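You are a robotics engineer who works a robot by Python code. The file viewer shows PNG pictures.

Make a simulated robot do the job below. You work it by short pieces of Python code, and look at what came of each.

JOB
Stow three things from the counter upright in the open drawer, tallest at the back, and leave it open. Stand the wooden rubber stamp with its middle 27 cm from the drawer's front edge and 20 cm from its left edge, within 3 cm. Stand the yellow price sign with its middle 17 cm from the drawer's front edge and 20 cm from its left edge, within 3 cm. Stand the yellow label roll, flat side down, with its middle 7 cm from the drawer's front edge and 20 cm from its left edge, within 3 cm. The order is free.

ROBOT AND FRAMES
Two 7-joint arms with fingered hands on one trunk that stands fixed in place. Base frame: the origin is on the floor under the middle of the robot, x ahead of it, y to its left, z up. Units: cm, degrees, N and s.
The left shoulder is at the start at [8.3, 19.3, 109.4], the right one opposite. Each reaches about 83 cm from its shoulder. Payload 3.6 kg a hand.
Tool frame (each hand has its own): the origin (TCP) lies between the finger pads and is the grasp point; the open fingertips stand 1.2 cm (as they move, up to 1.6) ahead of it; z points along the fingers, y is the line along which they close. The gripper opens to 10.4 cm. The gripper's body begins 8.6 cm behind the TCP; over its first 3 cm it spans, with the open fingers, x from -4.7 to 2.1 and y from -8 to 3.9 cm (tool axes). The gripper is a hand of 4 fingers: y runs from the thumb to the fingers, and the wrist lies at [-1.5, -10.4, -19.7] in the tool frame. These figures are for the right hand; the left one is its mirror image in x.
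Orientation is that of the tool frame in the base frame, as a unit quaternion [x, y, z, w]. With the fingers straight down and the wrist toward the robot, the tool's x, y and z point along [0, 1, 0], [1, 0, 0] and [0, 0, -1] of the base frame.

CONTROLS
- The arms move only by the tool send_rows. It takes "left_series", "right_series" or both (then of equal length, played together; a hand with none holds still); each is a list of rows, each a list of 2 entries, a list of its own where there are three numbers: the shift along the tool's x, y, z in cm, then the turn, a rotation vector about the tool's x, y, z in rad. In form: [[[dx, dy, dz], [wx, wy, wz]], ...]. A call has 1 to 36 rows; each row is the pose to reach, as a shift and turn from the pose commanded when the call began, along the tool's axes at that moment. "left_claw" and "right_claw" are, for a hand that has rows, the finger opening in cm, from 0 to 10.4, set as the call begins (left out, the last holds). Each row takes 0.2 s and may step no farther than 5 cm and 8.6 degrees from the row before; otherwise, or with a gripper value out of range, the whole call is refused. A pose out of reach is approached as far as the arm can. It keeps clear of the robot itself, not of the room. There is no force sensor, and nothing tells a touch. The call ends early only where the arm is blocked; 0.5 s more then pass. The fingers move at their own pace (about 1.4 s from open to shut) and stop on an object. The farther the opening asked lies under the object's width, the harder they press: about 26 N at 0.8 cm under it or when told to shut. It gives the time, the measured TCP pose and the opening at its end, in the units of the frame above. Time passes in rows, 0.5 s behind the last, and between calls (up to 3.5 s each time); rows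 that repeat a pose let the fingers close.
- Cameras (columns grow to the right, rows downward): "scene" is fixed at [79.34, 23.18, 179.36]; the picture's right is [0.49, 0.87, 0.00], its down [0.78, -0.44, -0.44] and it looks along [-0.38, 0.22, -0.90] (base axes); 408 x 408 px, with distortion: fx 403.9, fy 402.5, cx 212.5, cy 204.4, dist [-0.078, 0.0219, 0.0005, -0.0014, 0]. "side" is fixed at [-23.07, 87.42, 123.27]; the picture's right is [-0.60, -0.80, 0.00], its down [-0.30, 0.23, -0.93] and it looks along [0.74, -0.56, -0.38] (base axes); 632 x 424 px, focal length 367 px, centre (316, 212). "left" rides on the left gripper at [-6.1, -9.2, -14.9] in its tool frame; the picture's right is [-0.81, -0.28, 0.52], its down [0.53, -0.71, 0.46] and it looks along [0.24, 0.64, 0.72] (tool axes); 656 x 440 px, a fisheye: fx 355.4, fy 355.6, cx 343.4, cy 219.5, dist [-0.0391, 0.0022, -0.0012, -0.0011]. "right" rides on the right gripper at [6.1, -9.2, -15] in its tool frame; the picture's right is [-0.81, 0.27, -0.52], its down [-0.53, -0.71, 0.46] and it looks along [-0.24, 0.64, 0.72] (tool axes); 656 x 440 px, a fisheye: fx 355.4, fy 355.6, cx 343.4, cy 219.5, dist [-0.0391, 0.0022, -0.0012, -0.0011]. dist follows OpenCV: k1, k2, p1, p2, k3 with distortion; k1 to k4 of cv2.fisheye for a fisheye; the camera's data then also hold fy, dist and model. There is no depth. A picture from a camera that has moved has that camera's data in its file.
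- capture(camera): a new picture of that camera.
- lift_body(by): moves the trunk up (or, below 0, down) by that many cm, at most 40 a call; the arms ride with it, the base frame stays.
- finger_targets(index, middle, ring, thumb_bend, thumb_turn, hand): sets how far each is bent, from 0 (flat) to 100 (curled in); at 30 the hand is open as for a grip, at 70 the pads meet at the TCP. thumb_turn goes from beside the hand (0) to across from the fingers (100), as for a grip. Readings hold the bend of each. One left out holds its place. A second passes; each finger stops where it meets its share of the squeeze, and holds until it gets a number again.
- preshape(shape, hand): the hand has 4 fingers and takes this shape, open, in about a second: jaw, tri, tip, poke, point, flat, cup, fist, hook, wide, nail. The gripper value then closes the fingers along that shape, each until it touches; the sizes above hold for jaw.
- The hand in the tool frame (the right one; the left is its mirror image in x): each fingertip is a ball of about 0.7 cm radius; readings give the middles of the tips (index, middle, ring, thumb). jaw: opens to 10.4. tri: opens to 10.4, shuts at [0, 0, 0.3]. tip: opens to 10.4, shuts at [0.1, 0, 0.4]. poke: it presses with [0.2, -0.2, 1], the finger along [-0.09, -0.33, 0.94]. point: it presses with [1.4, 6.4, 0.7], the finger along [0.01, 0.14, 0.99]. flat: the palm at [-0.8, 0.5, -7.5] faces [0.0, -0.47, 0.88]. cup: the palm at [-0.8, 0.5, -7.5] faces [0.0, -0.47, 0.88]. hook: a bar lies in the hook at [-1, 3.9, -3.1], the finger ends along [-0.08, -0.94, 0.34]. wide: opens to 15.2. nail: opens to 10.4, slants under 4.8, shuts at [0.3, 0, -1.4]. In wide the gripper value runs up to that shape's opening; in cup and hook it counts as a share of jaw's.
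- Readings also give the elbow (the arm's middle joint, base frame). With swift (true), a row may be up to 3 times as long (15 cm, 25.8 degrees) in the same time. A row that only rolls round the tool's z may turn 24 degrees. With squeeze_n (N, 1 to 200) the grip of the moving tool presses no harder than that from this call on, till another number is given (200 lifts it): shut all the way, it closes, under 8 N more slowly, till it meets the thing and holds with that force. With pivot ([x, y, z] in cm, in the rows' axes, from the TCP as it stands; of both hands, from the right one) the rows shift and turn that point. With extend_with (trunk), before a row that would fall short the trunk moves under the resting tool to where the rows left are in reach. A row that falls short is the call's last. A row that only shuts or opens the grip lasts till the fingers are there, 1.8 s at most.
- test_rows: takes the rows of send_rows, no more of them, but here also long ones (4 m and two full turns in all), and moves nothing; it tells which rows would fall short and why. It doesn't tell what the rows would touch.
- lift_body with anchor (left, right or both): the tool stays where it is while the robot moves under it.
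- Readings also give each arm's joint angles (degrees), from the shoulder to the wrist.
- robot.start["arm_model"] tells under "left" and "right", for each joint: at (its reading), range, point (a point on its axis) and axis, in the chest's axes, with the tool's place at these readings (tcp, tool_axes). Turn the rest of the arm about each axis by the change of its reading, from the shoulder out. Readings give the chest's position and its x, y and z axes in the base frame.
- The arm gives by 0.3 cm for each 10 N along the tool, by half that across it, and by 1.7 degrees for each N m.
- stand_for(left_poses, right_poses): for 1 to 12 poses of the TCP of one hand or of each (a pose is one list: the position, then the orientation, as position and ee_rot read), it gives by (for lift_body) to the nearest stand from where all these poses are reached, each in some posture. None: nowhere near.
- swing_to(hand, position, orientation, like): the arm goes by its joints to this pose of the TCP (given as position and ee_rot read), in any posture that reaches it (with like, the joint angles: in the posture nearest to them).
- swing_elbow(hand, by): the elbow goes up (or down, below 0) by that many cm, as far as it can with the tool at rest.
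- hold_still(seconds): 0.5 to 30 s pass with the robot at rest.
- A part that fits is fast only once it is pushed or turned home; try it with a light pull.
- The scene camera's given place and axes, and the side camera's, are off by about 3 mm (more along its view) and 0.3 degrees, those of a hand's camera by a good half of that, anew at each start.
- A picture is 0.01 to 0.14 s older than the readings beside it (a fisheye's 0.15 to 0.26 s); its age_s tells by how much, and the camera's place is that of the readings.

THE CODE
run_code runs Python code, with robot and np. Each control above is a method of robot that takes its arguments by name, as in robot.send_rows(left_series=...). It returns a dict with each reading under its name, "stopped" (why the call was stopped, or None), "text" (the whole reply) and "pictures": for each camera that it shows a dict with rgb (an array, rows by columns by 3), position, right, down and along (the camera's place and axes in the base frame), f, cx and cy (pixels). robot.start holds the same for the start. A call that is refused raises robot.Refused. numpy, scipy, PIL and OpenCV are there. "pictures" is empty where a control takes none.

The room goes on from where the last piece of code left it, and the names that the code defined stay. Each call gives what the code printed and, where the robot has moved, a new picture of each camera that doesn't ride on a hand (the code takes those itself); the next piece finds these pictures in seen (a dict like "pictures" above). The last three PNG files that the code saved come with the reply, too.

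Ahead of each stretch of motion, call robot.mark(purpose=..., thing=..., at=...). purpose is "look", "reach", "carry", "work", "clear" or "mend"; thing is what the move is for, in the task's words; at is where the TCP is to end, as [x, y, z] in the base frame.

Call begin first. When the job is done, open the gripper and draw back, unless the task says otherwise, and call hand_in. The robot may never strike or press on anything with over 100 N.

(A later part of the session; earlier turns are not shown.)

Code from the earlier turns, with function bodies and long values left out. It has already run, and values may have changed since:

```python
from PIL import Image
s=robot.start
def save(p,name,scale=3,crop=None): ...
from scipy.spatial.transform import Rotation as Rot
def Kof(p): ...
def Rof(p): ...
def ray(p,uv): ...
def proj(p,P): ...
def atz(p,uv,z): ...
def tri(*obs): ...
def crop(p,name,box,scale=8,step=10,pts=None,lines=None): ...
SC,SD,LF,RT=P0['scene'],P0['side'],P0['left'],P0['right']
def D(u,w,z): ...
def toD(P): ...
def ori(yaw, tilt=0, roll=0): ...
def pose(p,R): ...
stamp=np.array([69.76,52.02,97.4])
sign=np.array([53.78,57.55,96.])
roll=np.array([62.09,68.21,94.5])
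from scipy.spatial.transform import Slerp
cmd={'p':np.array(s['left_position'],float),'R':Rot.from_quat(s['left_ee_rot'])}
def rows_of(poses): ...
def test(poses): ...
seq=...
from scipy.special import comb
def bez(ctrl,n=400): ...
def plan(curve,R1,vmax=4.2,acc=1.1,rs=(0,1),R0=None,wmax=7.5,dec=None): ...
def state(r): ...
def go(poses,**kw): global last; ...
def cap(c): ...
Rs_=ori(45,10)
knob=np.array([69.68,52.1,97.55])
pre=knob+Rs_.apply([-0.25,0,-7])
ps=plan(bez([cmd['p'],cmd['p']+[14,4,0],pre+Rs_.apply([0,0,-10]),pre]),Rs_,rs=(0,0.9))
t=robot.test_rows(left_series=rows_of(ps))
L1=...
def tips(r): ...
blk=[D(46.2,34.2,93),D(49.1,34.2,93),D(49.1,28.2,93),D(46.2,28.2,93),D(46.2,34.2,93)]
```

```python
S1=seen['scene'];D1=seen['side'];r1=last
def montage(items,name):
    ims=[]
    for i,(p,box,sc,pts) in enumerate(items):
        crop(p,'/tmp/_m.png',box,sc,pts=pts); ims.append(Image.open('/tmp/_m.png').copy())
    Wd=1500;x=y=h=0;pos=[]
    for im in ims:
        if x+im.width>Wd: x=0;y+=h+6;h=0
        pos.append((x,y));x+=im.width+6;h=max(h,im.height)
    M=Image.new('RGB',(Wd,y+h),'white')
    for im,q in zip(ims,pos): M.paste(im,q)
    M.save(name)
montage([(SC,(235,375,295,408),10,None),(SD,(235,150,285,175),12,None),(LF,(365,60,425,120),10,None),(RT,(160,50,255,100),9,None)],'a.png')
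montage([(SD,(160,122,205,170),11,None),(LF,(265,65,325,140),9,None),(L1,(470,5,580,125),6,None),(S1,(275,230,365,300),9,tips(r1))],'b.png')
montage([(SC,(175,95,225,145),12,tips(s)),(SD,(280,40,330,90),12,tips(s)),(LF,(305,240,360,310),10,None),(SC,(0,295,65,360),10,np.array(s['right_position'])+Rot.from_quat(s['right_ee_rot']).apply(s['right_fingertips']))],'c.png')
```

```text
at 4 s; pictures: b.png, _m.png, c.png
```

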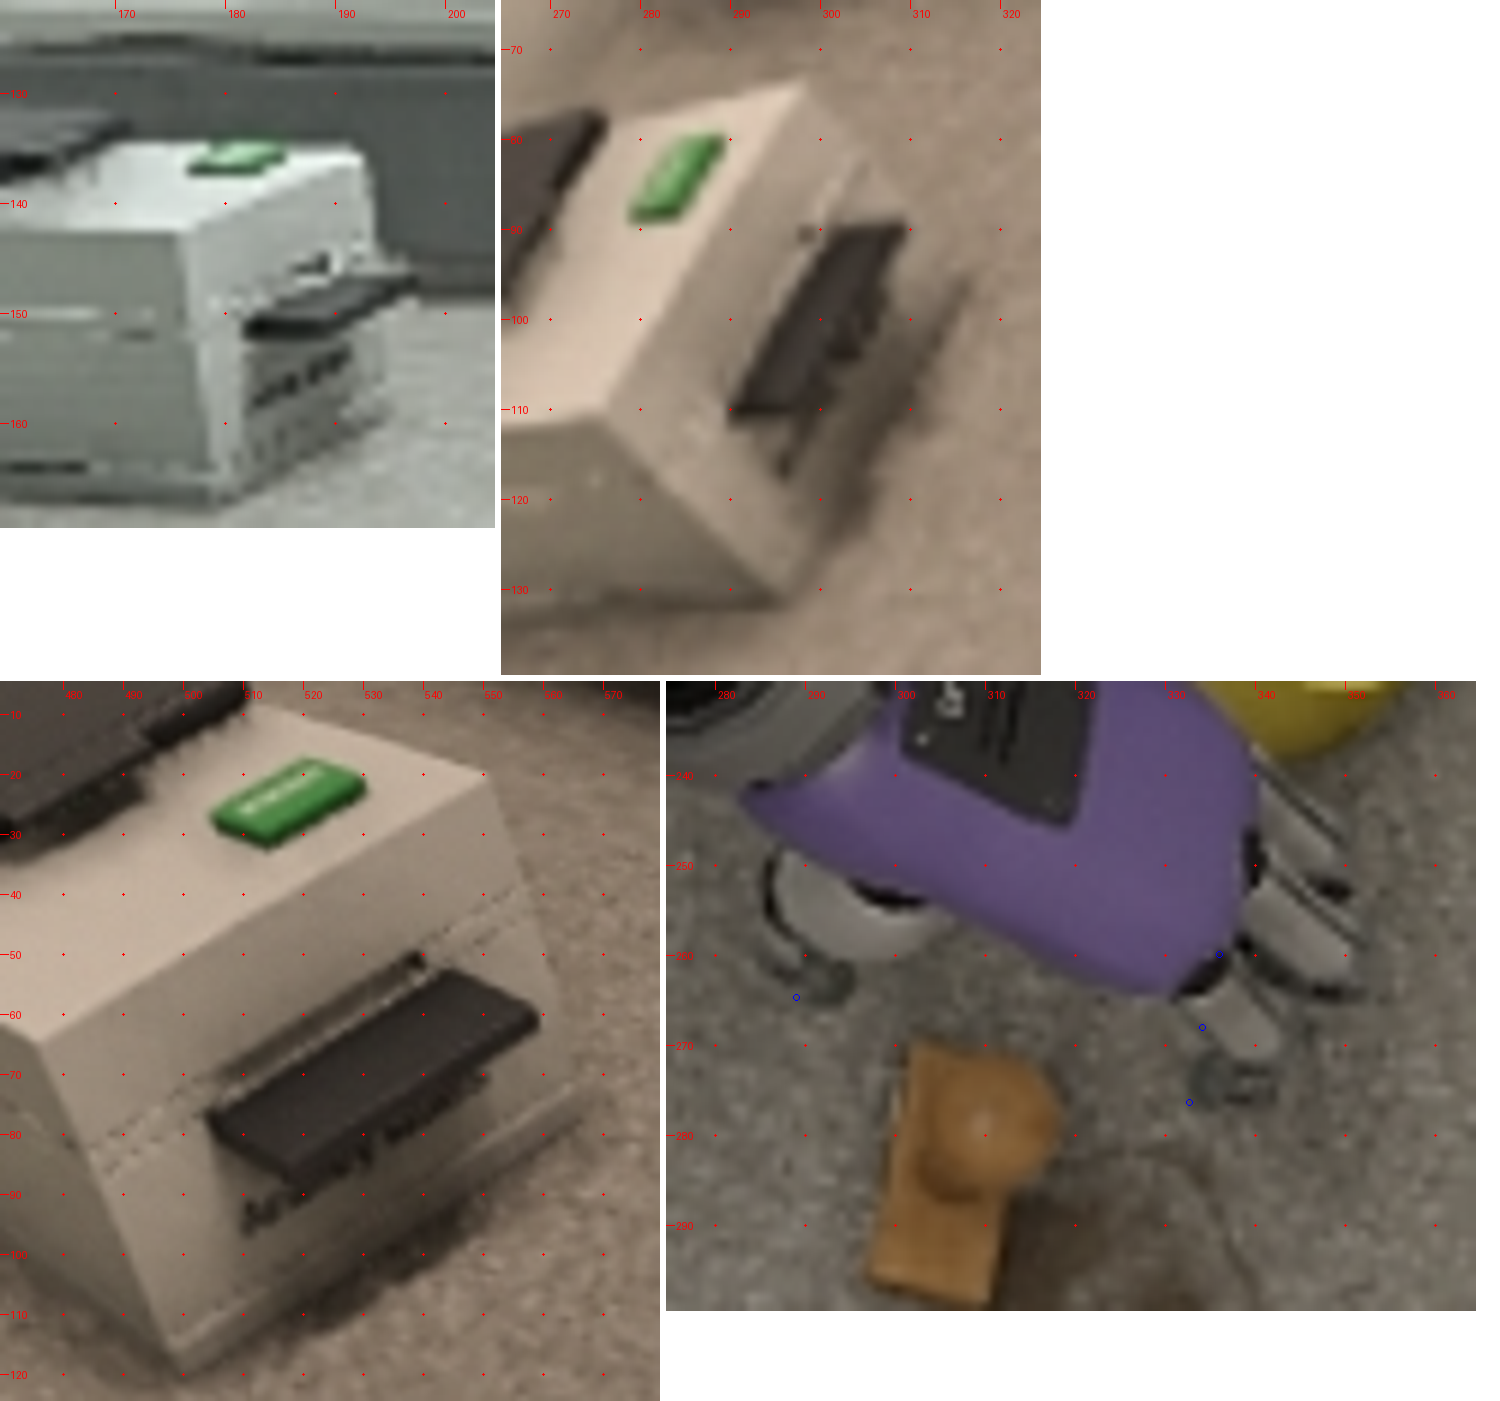

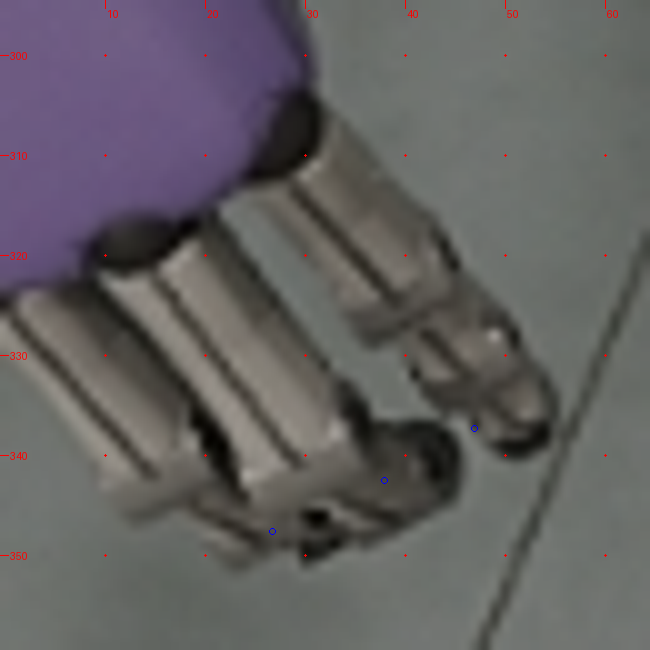

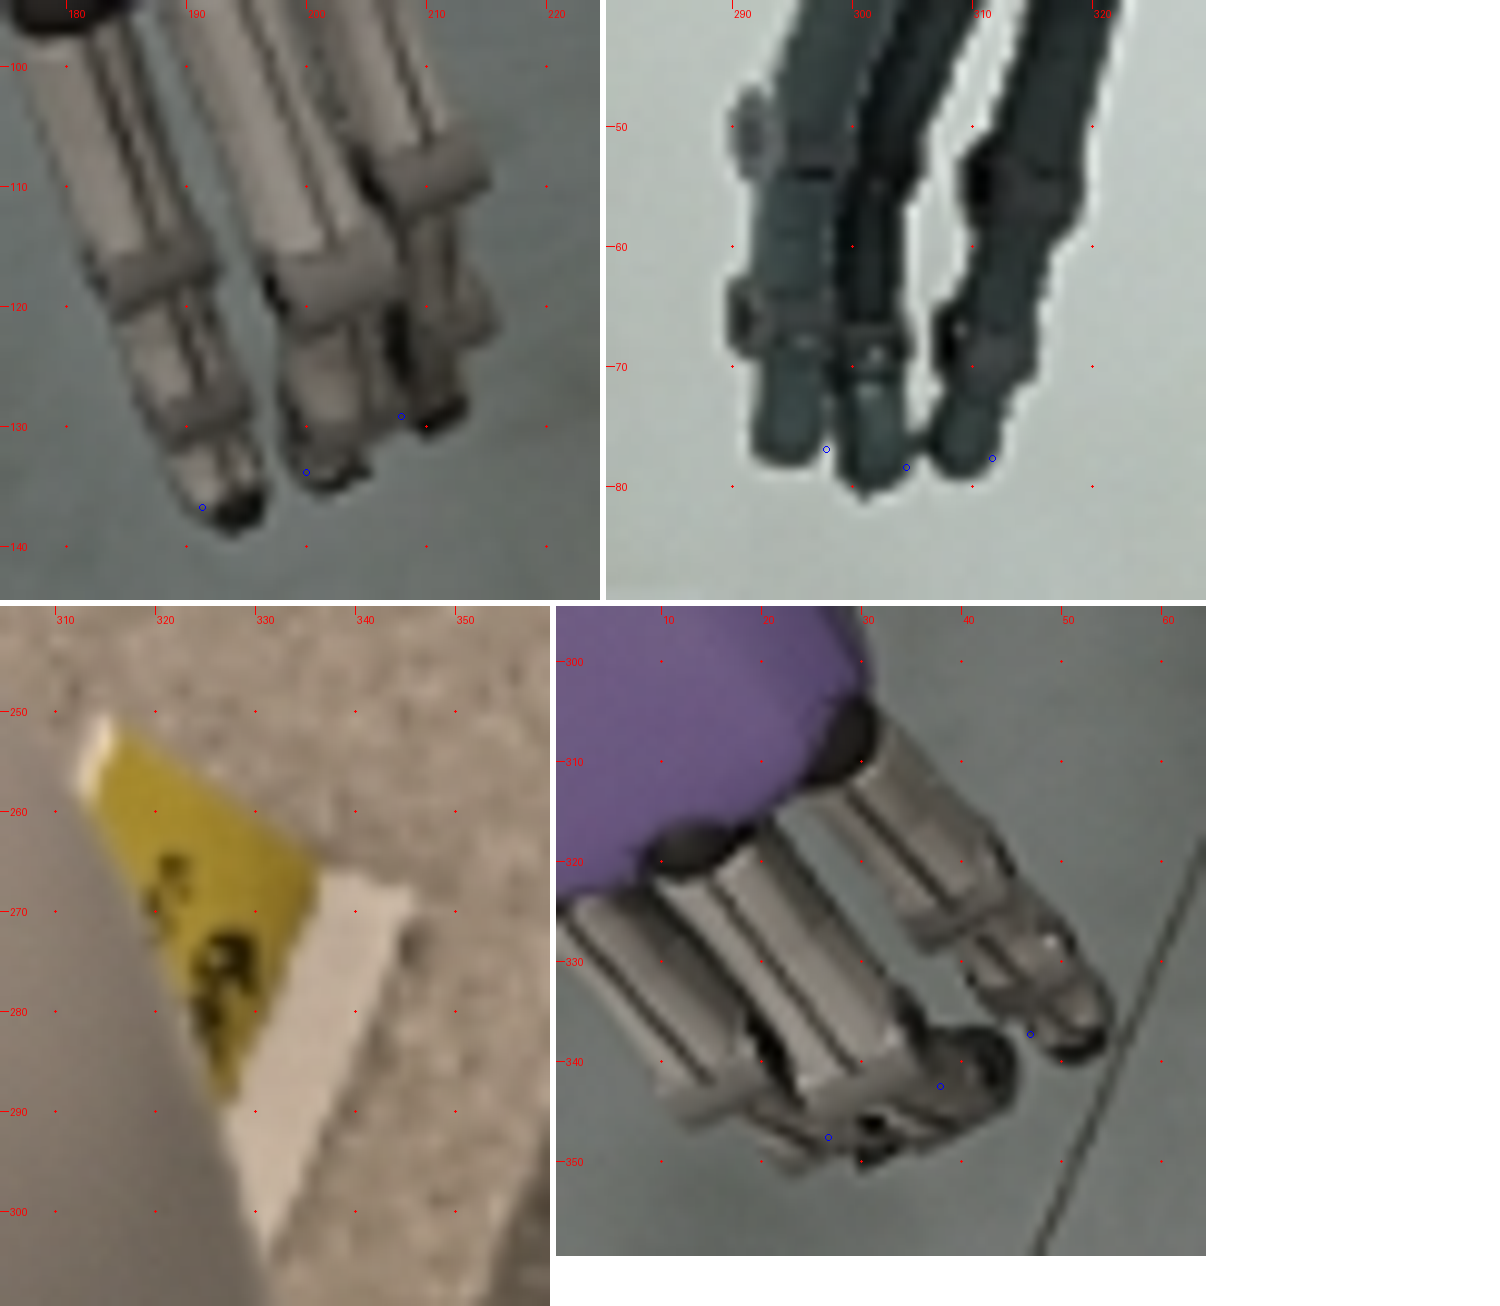

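View /workdir/runs/start0/a.png

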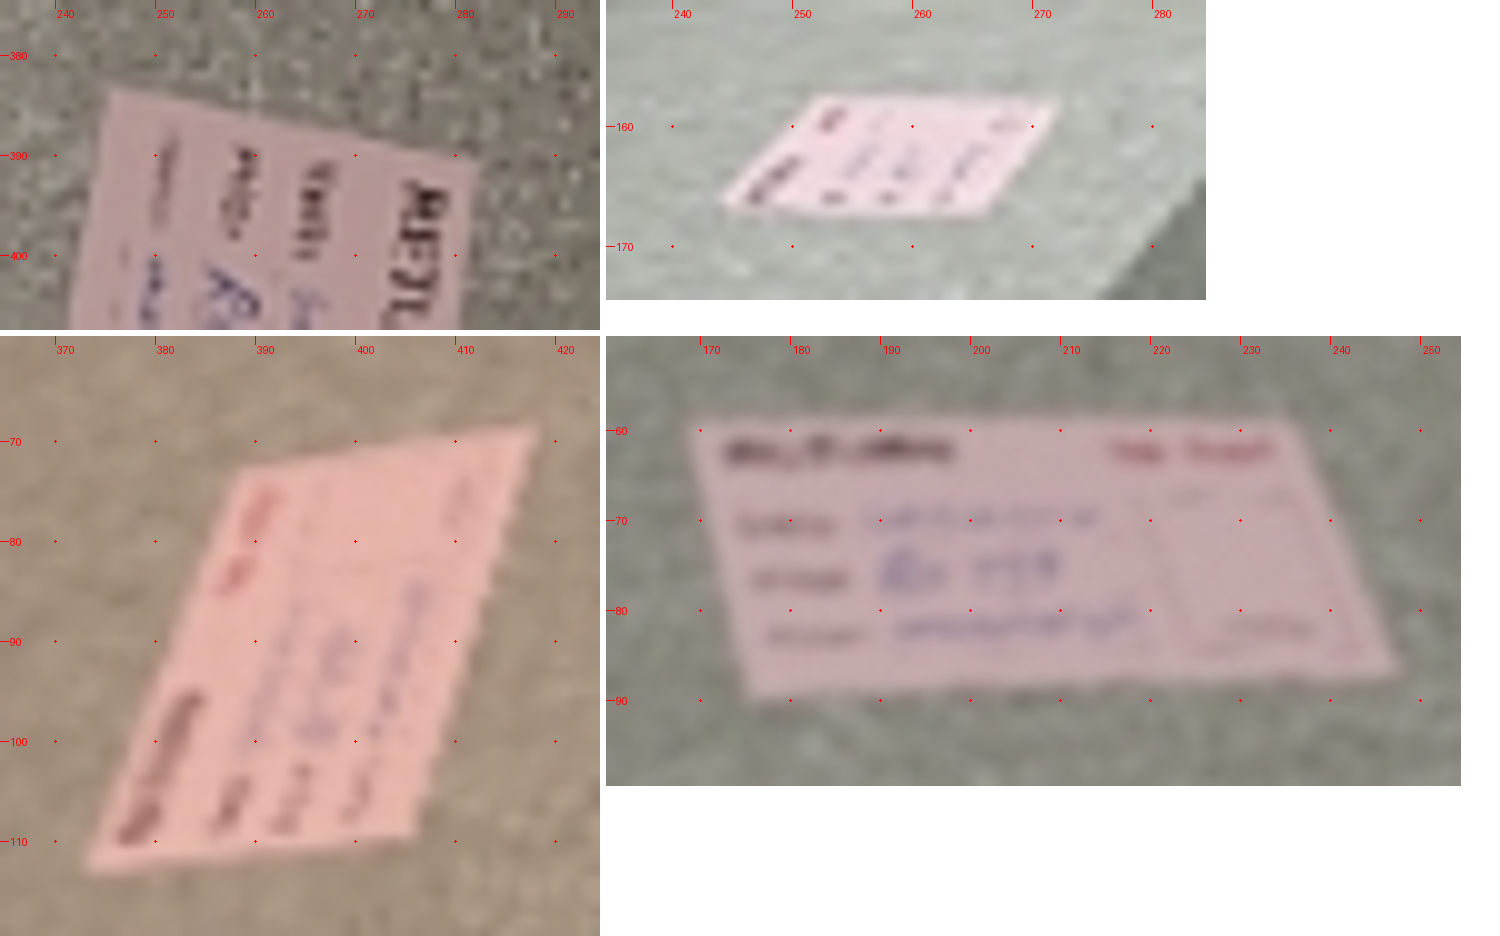

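```python
from scipy.optimize import least_squares
import io
def montage(items,name):
    ims=[]
    for it in items:
        p,box,sc,pts=it[:4]; lines=it[4] if len(it)>4 else None
        b=io.BytesIO(); b.name='x.png'
        crop(p,b,box,sc,pts=pts,lines=lines); b.seek(0); ims.append(Image.open(b).copy())
    Wd=1500;x=y=h=0;pos=[]
    for im in ims:
        if x+im.width>Wd: x=0;y+=h+6;h=0
        pos.append((x,y));x+=im.width+6;h=max(h,im.height)
    M=Image.new('RGB',(Wd,y+h),'white')
    for im,q in zip(ims,pos): M.paste(im,q)
    M.save(name)
views={'SC':(SC,'scene'),'SD':(SD,'side'),'LF':(LF,'left'),'RT':(RT,'right'),'L1':(L1,'left')}
obs={
'dFL':{'SC':(157.7,169.7),'SD':(392.5,350.5)},
'dFR':{'SC':(111.5,289.7),'SD':(385.5,255.7),'LF':(600.5,252.7)},
'floorFR':{'SD':(383.5,276.5),'LF':(596,266.5)},
'pRo':{'SC':(93,298.5),'SD':(395.7,240.7),'LF':(618,228)},
'pRi':{'SC':(98.5,300.3),'SD':(389.7,240.5),'LF':(610.7,227.7)},
'pLi':{'SC':(157,153.5),'SD':(401.7,355.7)},
'h1':{'SC':(128.3,197),'SD':(419,335.5),'LF':(592,416.5)},
'h2':{'SC':(105,254),'SD':(410.7,286.5),'LF':(620,313.5)},
'uh':{'SD':(262,230),'LF':(410,250.5)},
'cc':{'SC':(281,138.5),'SD':(202,259.5)},
'roll':{'SC':(347.7,217.4),'SD':(159.7,189.9),'L1':(245.6,348.2)},
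'sTL':{'SC':(293.5,187.7),'SD':(209,190.7)},
'sTR':{'SC':(285.5,226.5),'SD':(225.5,177.8),'LF':(315,250.5)},
'sBL':{'SC':(281,197.7),'SD':(220.5,217.5)},
'sBR':{'SC':(273.2,234),'SD':(235.5,201.7),'LF':(346,267.7)},
'knob':{'SC':(310.5,278.3),'SD':(213.1,166.5),'RT':(42,32.5),'L1':(403,321.6)},
'bNR':{'SC':(296.8,295.7),'RT':(56.5,61),'L1':(468,338)},
'bFR':{'SC':(310,298.8),'RT':(60,49.5),'L1':(454.5,308.5)},
'bNL':{'SC':(302,269.5),'RT':(24.2,65),'L1':(399,373.5)},
'pk1':{'SC':(245.4,383.2),'SD':(266.2,167.5),'LF':(406,109.5),'RT':(175.3,90)},
'pk2':{'SC':(282.5,390.7),'SD':(243.5,167),'LF':(372.7,113.2),'RT':(168.8,59)},
'pk3':{'SD':(252,157.4),'LF':(388.3,72.7),'RT':(235.5,58.5)},
'pk4':{'SD':(272.7,157.6),'LF':(418.5,68.3),'RT':(248,87)},
'pr1':{'SD':(176,142.7),'LF':(276,110.5),'L1':(476,65)},
'pr2':{'SD':(192,135.3),'LF':(298,73.7),'L1':(550.3,19.7)},
'btn':{'SD':(181,135.5),'LF':(283.7,84),'L1':(517,23.7)},
}
t0=tips(s);t1=tips(r1);tr=np.array(s['right_position'])+Rot.from_quat(s['right_ee_rot']).apply(s['right_fingertips'])
known=[('SC',t0[0],(193.2,135.7)),('SC',t0[1],(201.7,132.3)),('SC',t0[2],(210.2,127.3)),('SC',tr[0],(50.7,336.3)),('SC',tr[1],(41.3,340.7)),('SC',t1[3],(292.3,263)),('SC',t1[0],(335.5,274.3)),
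('SD',t0[0],(309.3,76.5)),('SD',t0[1],(301.5,77.3)),('SD',t0[2],(294.5,75.5)),('SD',t1[3],(230,145.3)),
('L1',t1[0],(335.8,225.5)),('L1',t1[1],(313.8,240.5))]
cams=['scene','side','left','right']
def adj(p,x):
    q=dict(p);R=Rof(p);q['position']=np.array(p['position'],float)+R.T@x[:3]
    R2=Rot.from_rotvec(np.radians(x[3:])).as_matrix()@R
    q['right'],q['down'],q['along']=R2;q['cx']=p['cx']-.5;q['cy']=p['cy']-.5;return q
def ba(verbose=True):
    global CX,PT
    names=list(obs); vn=[v for v in views if views[v][1] in('left','right')]
    X0=np.array([tri(*[(views[v][0],uv) for v,uv in obs[n].items()])[0] for n in names])
    def res(x):
        cx=x[:24].reshape(4,6);vx=x[24:24+6*len(vn)].reshape(-1,6);X=x[24+6*len(vn):].reshape(-1,3)
        V={v:adj(p,cx[cams.index(c)]+(vx[vn.index(v)] if v in vn else 0)) for v,(p,c) in views.items()}
        r=[]
        for n,P in zip(names,X):
            for v,uv in obs[n].items(): r+=list((proj(V[v],P)[0]-uv)/(0.6 if v in('SC','SD') else 0.9))
        for v,P,uv in known: r+=list((proj(V[v],P)[0]-uv)/(0.8 if v in('SC','SD') else 1.5))
        sg=np.array([[.3,.3,.6,.3,.3,.3]]*2+[[.17,.17,.3,.17,.17,.17]]*2)
        return np.r_[r,(cx/sg).ravel(),(vx/np.array([.05,.05,.05,.08,.08,.08])).ravel()]
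    f=least_squares(res,np.r_[np.zeros(24+6*len(vn)),X0.ravel()],loss='soft_l1')
    CX=dict(zip(cams,f.x[:24].reshape(4,6)));PT=dict(zip(names,f.x[24+6*len(vn):].reshape(-1,3)))
    print('rms',np.sqrt(np.mean(f.fun**2)),'max',np.abs(f.fun).max())
    for c in cams: print(c,CX[c].round(2))
    if verbose:
        for n in names: print(n,PT[n].round(2),toD(PT[n]))
ba()
def fix(p,c): return adj(p,CX[c])
```

```text
rms 0.3180757182146096 max 1.1110120072718388
scene [-0.29  0.    0.08  0.18  0.2  -0.26]
side [ 0.23 -0.01 -0.08  0.1  -0.22  0.13]
left [ 0.04  0.01 -0.12  0.08 -0.11  0.04]
right [ 0.02 -0.   -0.04 -0.03 -0.01  0.01]
dFL [13.66 39.75 69.33] [-0.64  0.34 69.33]
dFR [41.84 11.55 69.18] [-0.65 40.2  69.18]
floorFR [41.76 11.74 61.97] [-0.58 40.02 61.97]
pRo [42.67  6.56 72.38] [-3.6  44.32 72.38]
pRi [43.82  7.73 72.29] [-1.95 44.31 72.29]
pLi [ 9.84 41.77 72.06] [-1.91 -3.79 72.06]
h1 [15.83 27.87 65.5 ] [-7.5  10.27 65.5 ]
h2 [29.85 13.85 65.61] [-7.5  30.1  65.61]
uh [59.48 43.42 80.01] [34.36 30.14 80.01]
cc [34.06 69.01 90.93] [34.48 -5.93 90.93]
roll [62.16 67.6  95.77] [53.35 14.94 95.77]
sTL [50.26 60.44 97.5 ] [39.88 11.59 97.5 ]
sTR [57.39 53.45 97.42] [39.97 21.57 97.42]
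sBL [48.86 59.03 91.35] [37.89 11.6  91.35]
sBR [55.94 52.06 91.42] [37.97 21.53 91.42]
knob [69.67 51.47 97.17] [47.25 31.66 97.17]
bNR [70.8  48.35 92.46] [45.85 34.66 92.46]
bFR [72.84 50.36 92.58] [48.71 34.68 92.58]
bNL [66.5  52.62 92.58] [45.82 28.6  92.58]
pk1 [80.28 29.54 90.92] [39.25 54.67 90.92]
pk2 [85.28 35.29 90.97] [46.86 54.13 90.97]
pk3 [94.61 27.04 91.15] [47.62 66.57 91.15]
pk4 [89.68 21.28 91.14] [40.06 67.15 91.14]
pr1 [96.3  52.59 99.3 ] [66.88 49.7  99.3 ]
pr2 [104.8   44.33  99.39] [67.05 61.55 99.39]
btn [103.79  48.41  99.92] [69.22 57.94 99.92]
at 4 s; pictures: none, as the robot has not moved
```

```python
O=np.array([13.64,39.76,0.])
knob=PT['knob'].copy()
g=knob-Rs_.apply([0.25,0,0.15])+[0.08,0.08,0]
ps=plan(bez([cmd['p'],g+Rs_.apply([0,0,-3]),g]),Rs_,vmax=2.5,acc=1.0,dec=0.7)
print(len(ps),g)
robot.mark(purpose='reach',thing='wooden rubber stamp',at=[float(x) for x in g])
r=go(ps)
r=go([(g,Rs_)],left_claw=1.5,squeeze_n=12)
L2=fix(cap('left'),'left');D2=fix(cap('side'),'side');r2=last
montage([(L2,(280,190,480,380),4.5,np.vstack([tips(last),knob])),(D2,(185,125,245,200),9,np.vstack([tips(last),knob]))],'a.png')
```

```text
6 [69.90842661 51.35018232 97.31743748]
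t 5.2 stopped None 
 tcp [69.94 51.18 97.31] D [47.88 31.73 97.31] err [ 0.03 -0.17 -0.01] rot err [0.1 0.1 0.1] gap 6.87 
 bend [43.0, 43.0, 43.0, 44.0, 99.0] tips [[-0.6, 4.2, 0.4], [1.16, 4.21, 0.47], [2.7, 4.31, 0.01], [-0.02, -4.33, 0.37]] 
 elbow [30.61, 39.89, 117.02] [ 12.09  11.91 117.02] joints [-32.8, 134.3, 50.0, 53.2, 76.7, -53.6, 60.9] chest [6.62, -0.03, 110.35]
t 7.1 stopped None 
 tcp [69.99 51.33 97.34] D [48.03 31.66 97.34] err [ 0.08 -0.02  0.02] rot err [0.1 0.1 0.1] gap 1.53 
 bend [66.0, 65.0, 64.0, 64.0, 100.0] tips [[-0.63, 1.27, 0.47], [1.11, 1.32, 0.26], [2.71, 1.43, 0.0], [0.01, -1.41, 0.21]] 
 elbow [30.61, 39.89, 117.02] [ 12.09  11.91 117.02] joints [-32.7, 134.3, 50.0, 53.3, 76.7, -53.6, 60.8] chest [6.62, -0.03, 110.35]
at 7 s; pictures: scene, side, a.png
```

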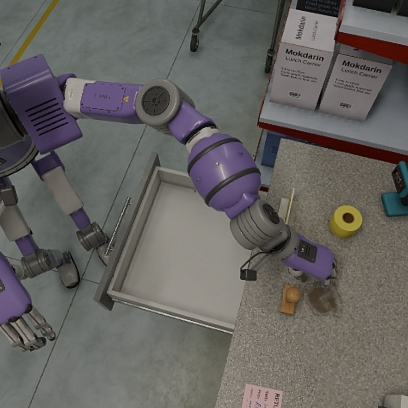

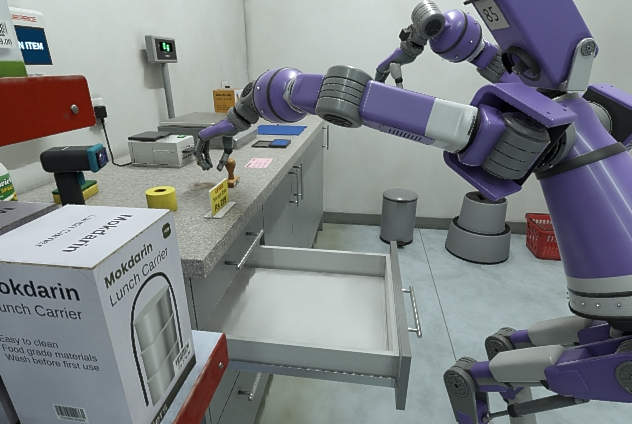

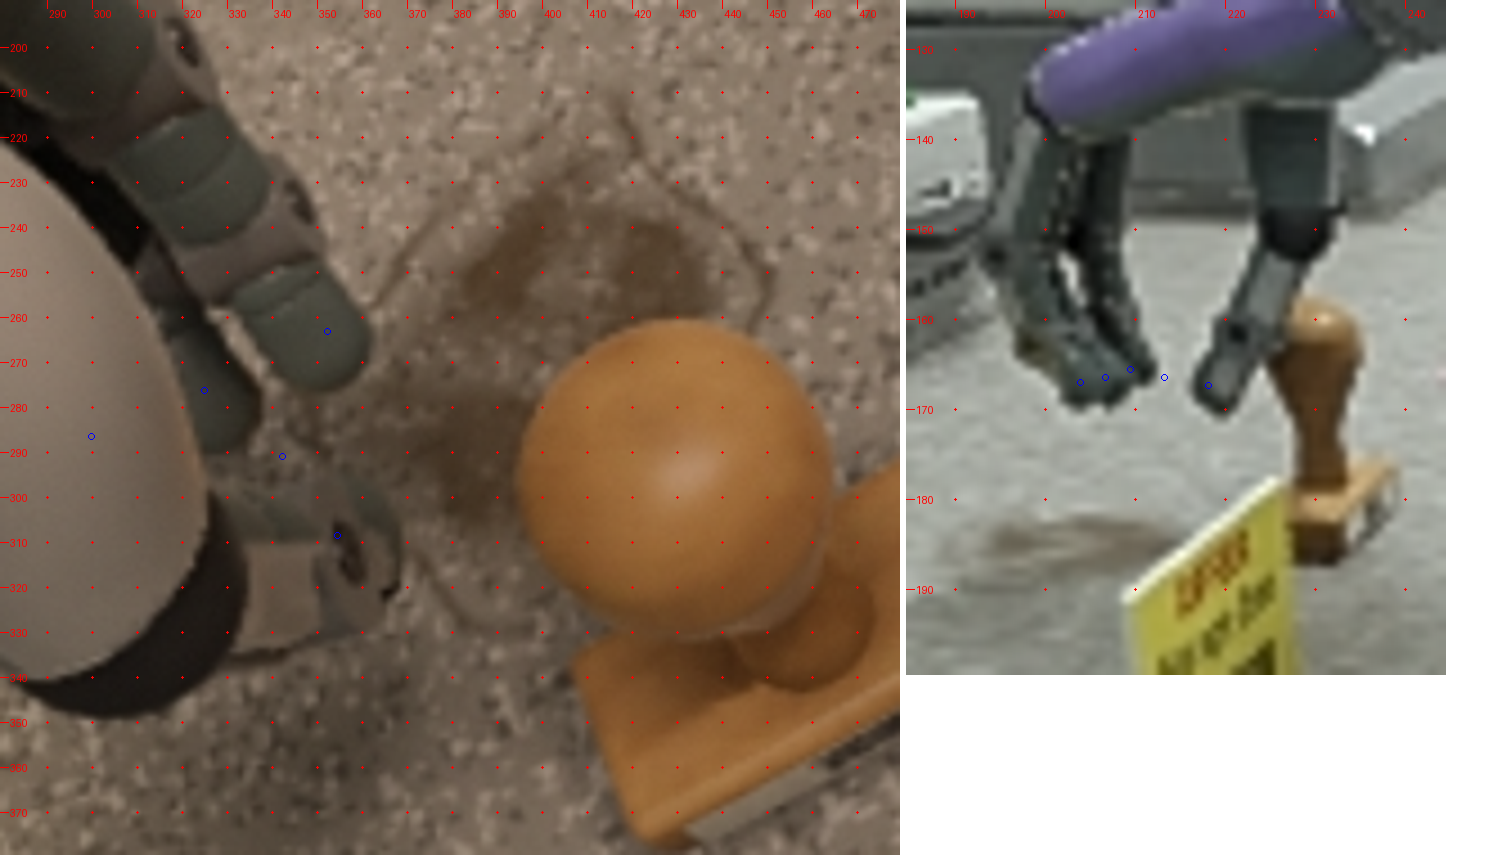

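```python
L2raw=cap('left');S2raw=cap('scene');D2raw=cap('side')
crop(L2raw,'a.png',(380,245,530,390),8)
montage([(S2raw,(265,275,315,325),14,None),(D2raw,(215,150,250,195),16,None)],'b.png')
save(L2raw,'c.png',2)
```

```text
at 7 s; pictures: a.png, b.png, c.png
```

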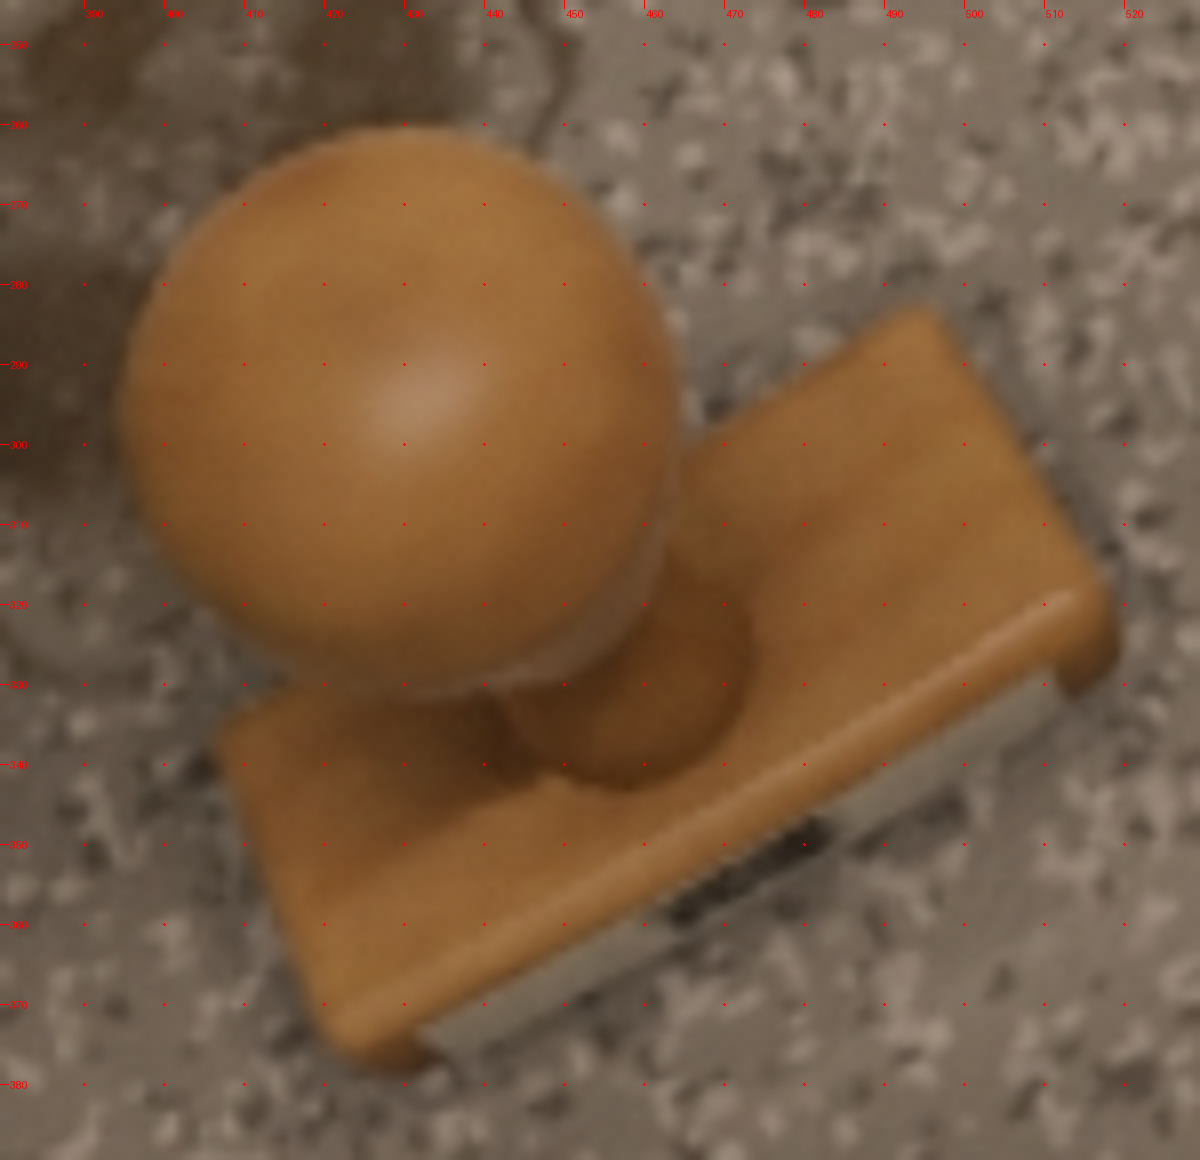

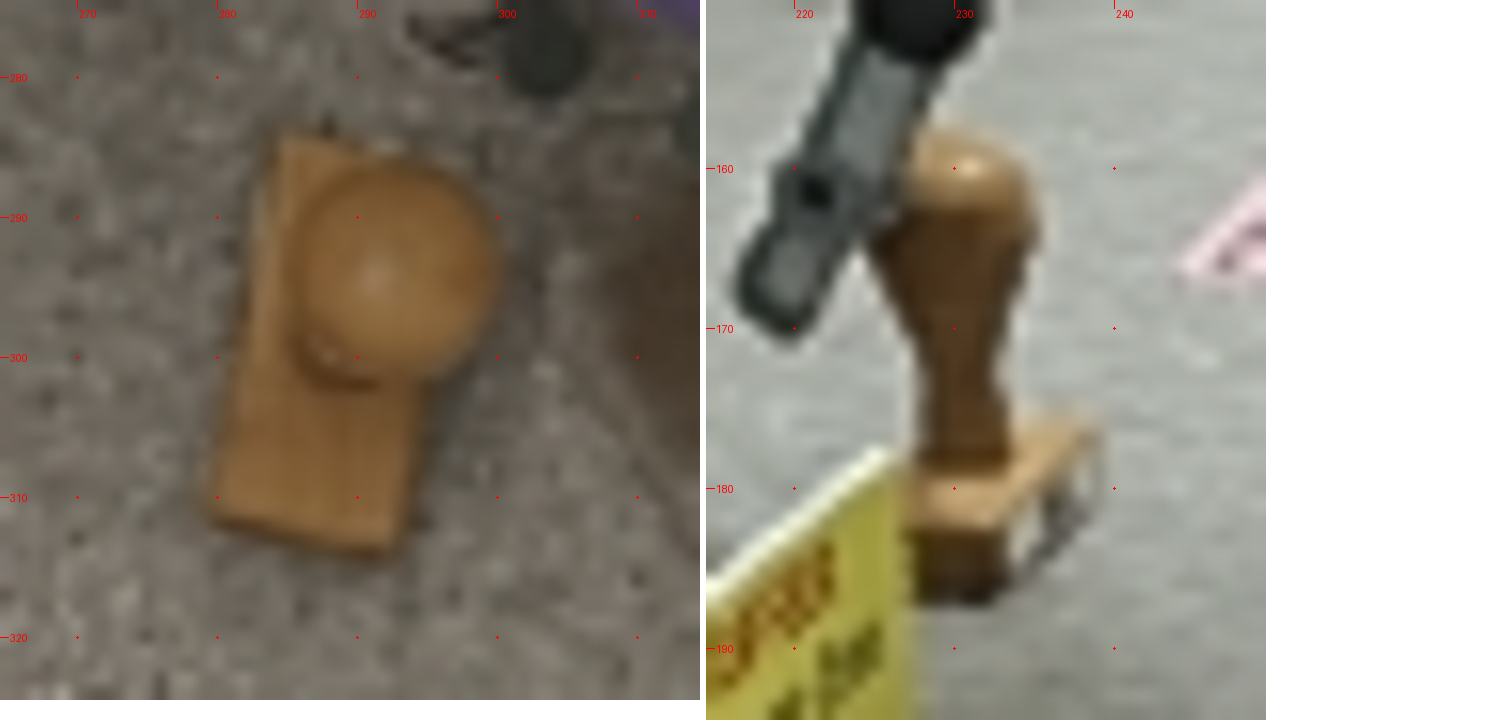

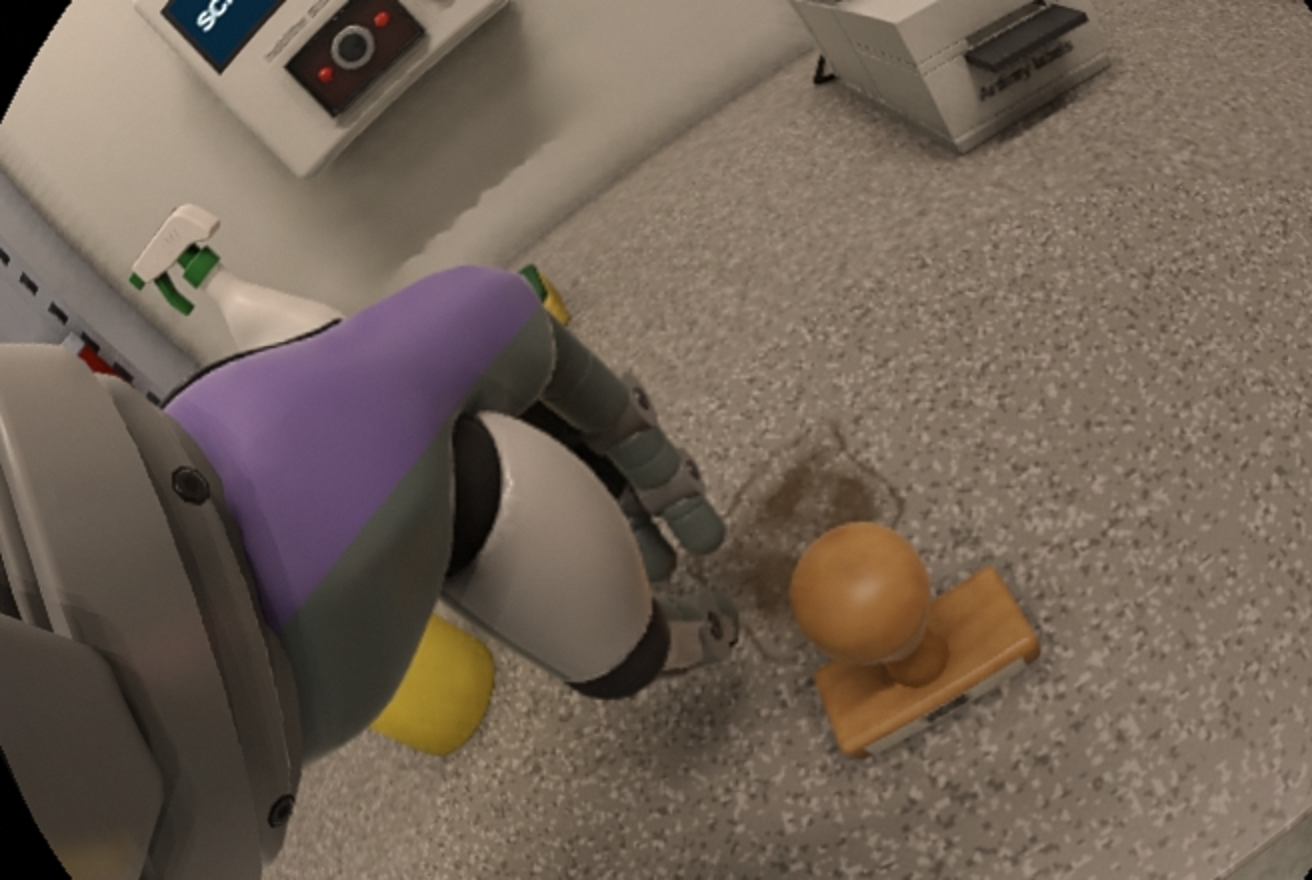

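```python
views['L2']=(L2raw,'left')
obs['knob2']={'L2':(429.5,296),'SC':(292.5,294),'SD':(229.8,163)}
obs['b2NL']={'L2':(420.5,378),'SC':(284,284),'SD':(233,182.3)}
obs['b2NR']={'L2':(518.5,319),'SC':(279.2,311.3),'SD':(239,176)}
obs['b2FR']={'L2':(495.3,281.5),'SC':(292.7,314.3)}
ba(False)
for n in ['knob','knob2','b2NL','b2NR','b2FR','floorFR','dFL','dFR','roll','sTL','sTR','sBL','sBR','pk1','pk2']: print(n,PT[n].round(2),toD(PT[n]))
L2=fix(L2raw,'left');D2=fix(D2raw,'side')
print('FL',toD(atz(L2,(405.5,336.5),92.6)))
print('bottom near-left from side',toD(atz(D2,(232.7,187.5),91)))
o,d=ray(D2,(232.7,187.5));t=(PT['b2NL']-o)[:2]@d[:2]/(d[:2]@d[:2]);print('bottom z',(o+t*d))
o,d=ray(D2,(230,157.5));t=(PT['knob2']-o)[:2]@d[:2]/(d[:2]@d[:2]);print('top z',(o+t*d))
print('knob in tool before', Rot.from_quat(last['left_ee_rot']).inv().apply(PT['knob']-last['left_position']))
```

```text
rms 0.3121692173395899 max 1.0810009557332378
scene [-0.29  0.01  0.07  0.17  0.19 -0.25]
side [ 0.23 -0.01 -0.09  0.1  -0.21  0.13]
left [ 0.06  0.03 -0.15  0.07 -0.09  0.04]
right [ 0.02 -0.   -0.04 -0.03 -0.02  0.02]
knob [69.67 51.47 97.17] [47.9  31.34 97.17]
knob2 [70.5  46.36 97.16] [44.87 35.54 97.16]
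b2NL [67.2  47.36 92.61] [43.25 32.5  92.61]
b2NR [71.76 43.21 92.57] [43.54 38.66 92.57]
b2FR [73.67 45.25 92.61] [46.33 38.57 92.61]
floorFR [41.76 11.75 61.98] [ 0.07 39.69 61.98]
dFL [13.66 39.76 69.33] [1.000e-02 1.000e-02 6.933e+01]
dFR [41.83 11.56 69.18] [-0.   39.87 69.18]
roll [62.15 67.61 95.77] [53.99 14.61 95.77]
sTL [50.26 60.46 97.51] [40.53 11.26 97.51]
sTR [57.38 53.46 97.43] [40.62 21.24 97.43]
sBL [48.86 59.04 91.36] [38.54 11.27 91.36]
sBR [55.93 52.07 91.42] [38.61 21.2  91.42]
pk1 [80.28 29.55 90.93] [39.9  54.35 90.93]
pk2 [85.28 35.3  90.98] [47.51 53.81 90.98]
FL [46.17 32.42 92.6 ]
bottom near-left from side [43.5  32.73 91.  ]
bottom z [67.26363438 47.50107702 91.10022872]
top z [70.41246168 46.15345187 98.70309909]
knob in tool before [ 0.32304626 -0.15934394  0.14950558]
at 7 s; pictures: none, as the robot has not moved
```

```python
from scipy.interpolate import CubicSpline
def rounded(pts,rad):
    pts=[np.array(p,float) for p in pts]; out=[pts[0][None]]
    rad=[rad]*(len(pts)-2) if np.isscalar(rad) else rad
    for a,b,c,rr in zip(pts[:-2],pts[1:-1],pts[2:],rad):
        ra,rc=(rr,rr) if np.isscalar(rr) else rr
        out.append(bez([b+(a-b)/np.linalg.norm(a-b)*ra,b,b+(c-b)/np.linalg.norm(c-b)*rc],60))
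    out.append(pts[-1][None]); return np.vstack(out)
Rb=ori(47,0,-3)
g=D(44.9,36.0,92.35)
cur=rounded([cmd['p'],D(44.9,31.0,98.2),D(44.9,36.0,97.2),g],[1.3,2.6])
ps=plan(cur,Rb,vmax=1.5,acc=0.5,dec=0.4,rs=(0,0.6))
for p,R in ps: print(toD(p))
t=test(ps)
if 'every row is in reach' in t['text']:
    robot.mark(purpose='mend',thing='wooden rubber stamp',at=[float(x) for x in g])
    r=go(ps,left_claw=6.0)
    L3=fix(cap('left'),'left');D3=fix(cap('side'),'side')
    montage([(L3,(250,170,450,380),4.5,tips(last)),(D3,(200,140,260,200),9,tips(last))],'a.png')
```

```text
[47.76 31.55 97.38]
[47.12 31.43 97.56]
[46.08 31.23 97.86]
[44.97 31.75 98.03]
[44.9  33.11 97.78]
[44.9  34.45 97.38]
[44.9  35.5  96.49]
[44.9  35.96 95.19]
[44.9  36.   93.96]
[44.9  36.   93.08]
[44.9  36.   92.54]
[44.9  36.   92.35]
every row is in reach
left fingertips at the last pose, as now bent (base frame): [[72.2, 46.6, 92.0], [71.0, 47.8, 92.1], [69.9, 49.0, 92.3], [69.9, 45.0, 92.2]]
t 9.8 stopped None 
 tcp [70.76 46.1  92.4 ] D [44.87 35.91 92.4 ] err [-0.08  0.05  0.05] rot err [0.  0.2 0.3] gap 5.88 
 bend [47.0, 47.0, 47.0, 48.0, 100.0] tips [[-0.57, 3.69, 0.38], [1.09, 3.74, 0.38], [2.73, 3.81, 0.06], [0.03, -3.74, 0.31]] 
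 elbow [33.29, 37.64, 115.04] [ 12.4   15.39 115.04] joints [-40.2, 140.3, 53.6, 45.6, 87.7, -56.4, 58.4] chest [6.62, -0.03, 110.35]
at 10 s; pictures: scene, side, a.png
```

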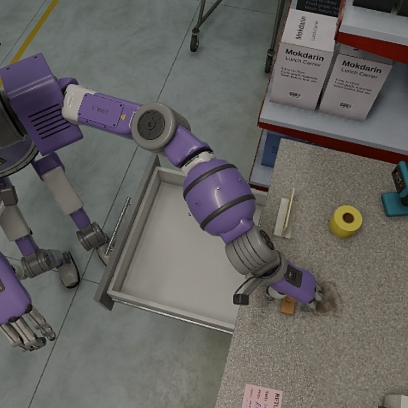

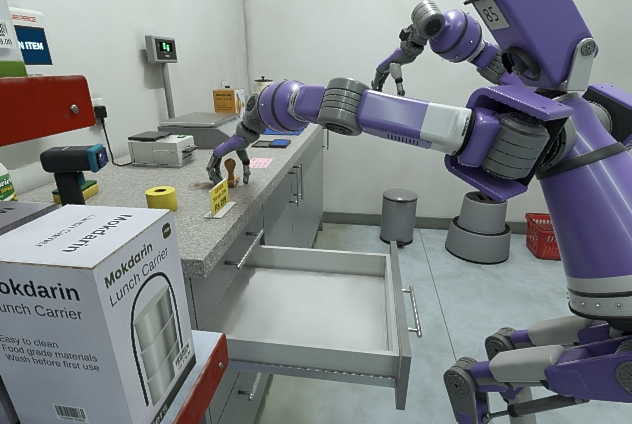

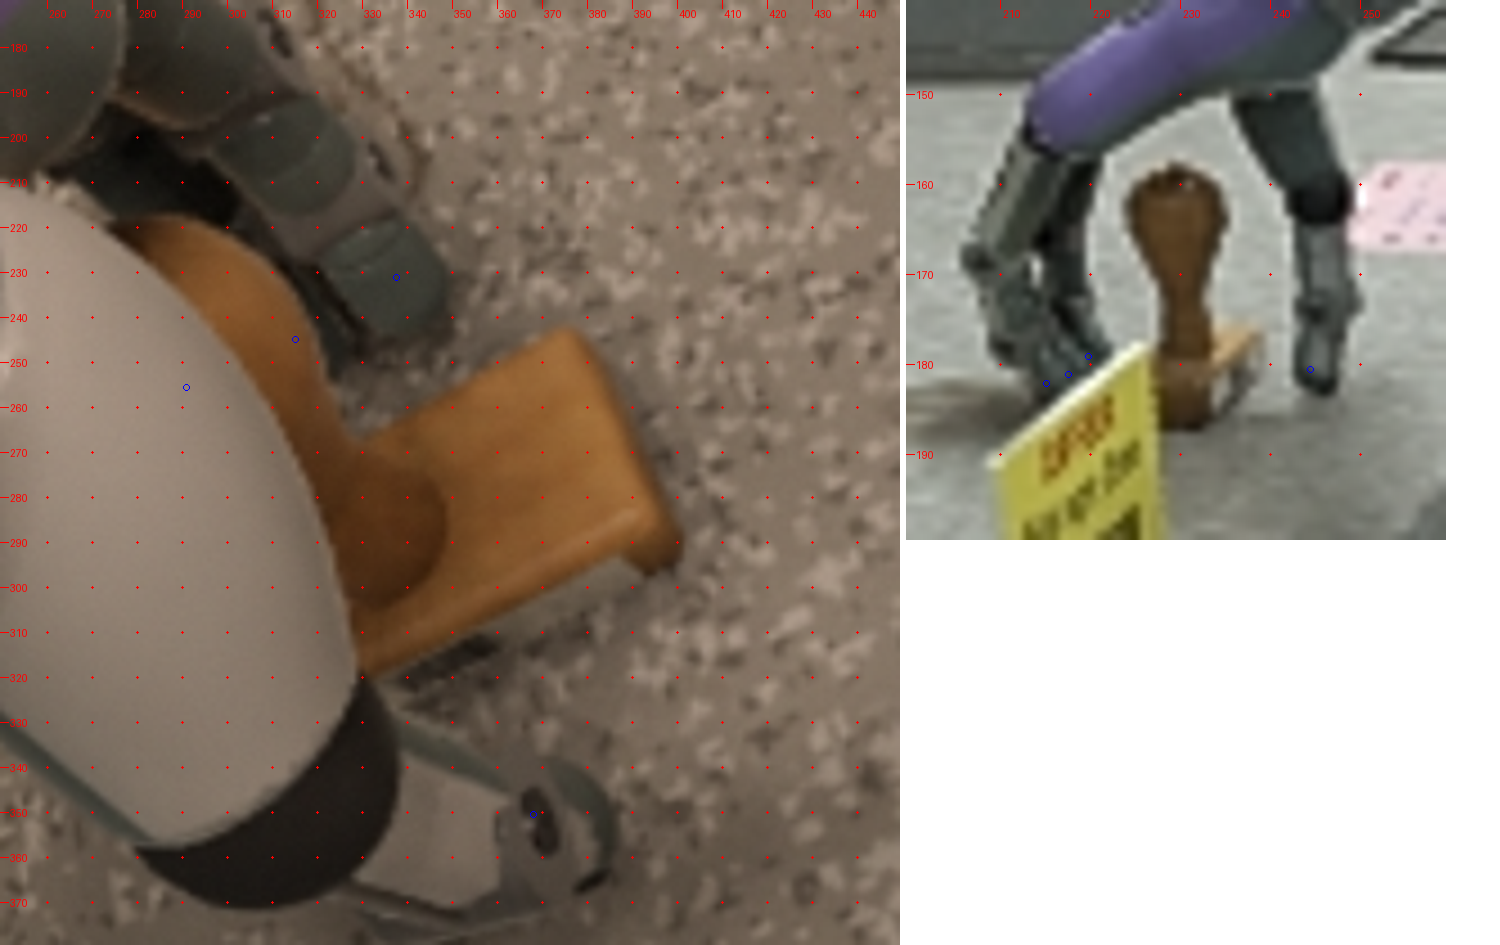

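```python
robot.mark(purpose='reach',thing='wooden rubber stamp',at=[float(x) for x in g])
r=go([(g,Rb)],left_claw=0.0,squeeze_n=7)
L4=fix(cap('left'),'left');D4=fix(cap('side'),'side');r4=last
montage([(L4,(250,170,450,380),4.5,tips(last)),(D4,(200,140,260,200),9,tips(last))],'a.png')
```

```text
t 11.8 stopped None 
 tcp [70.77 46.09 92.43] D [44.87 35.92 92.43] err [-0.07  0.04  0.08] rot err [0.  0.2 0.3] gap 2.63 
 bend [61.0, 62.0, 63.0, 58.0, 100.0] tips [[-0.6, 1.83, 0.43], [1.03, 1.86, 0.42], [2.83, 1.61, 0.12], [-0.06, -2.17, 0.32]] 
 elbow [33.29, 37.64, 115.04] [ 12.4   15.39 115.04] joints [-40.2, 140.3, 53.6, 45.6, 87.7, -56.4, 58.4] chest [6.61, -0.03, 110.35]
at 12 s; pictures: scene, side, a.png
```

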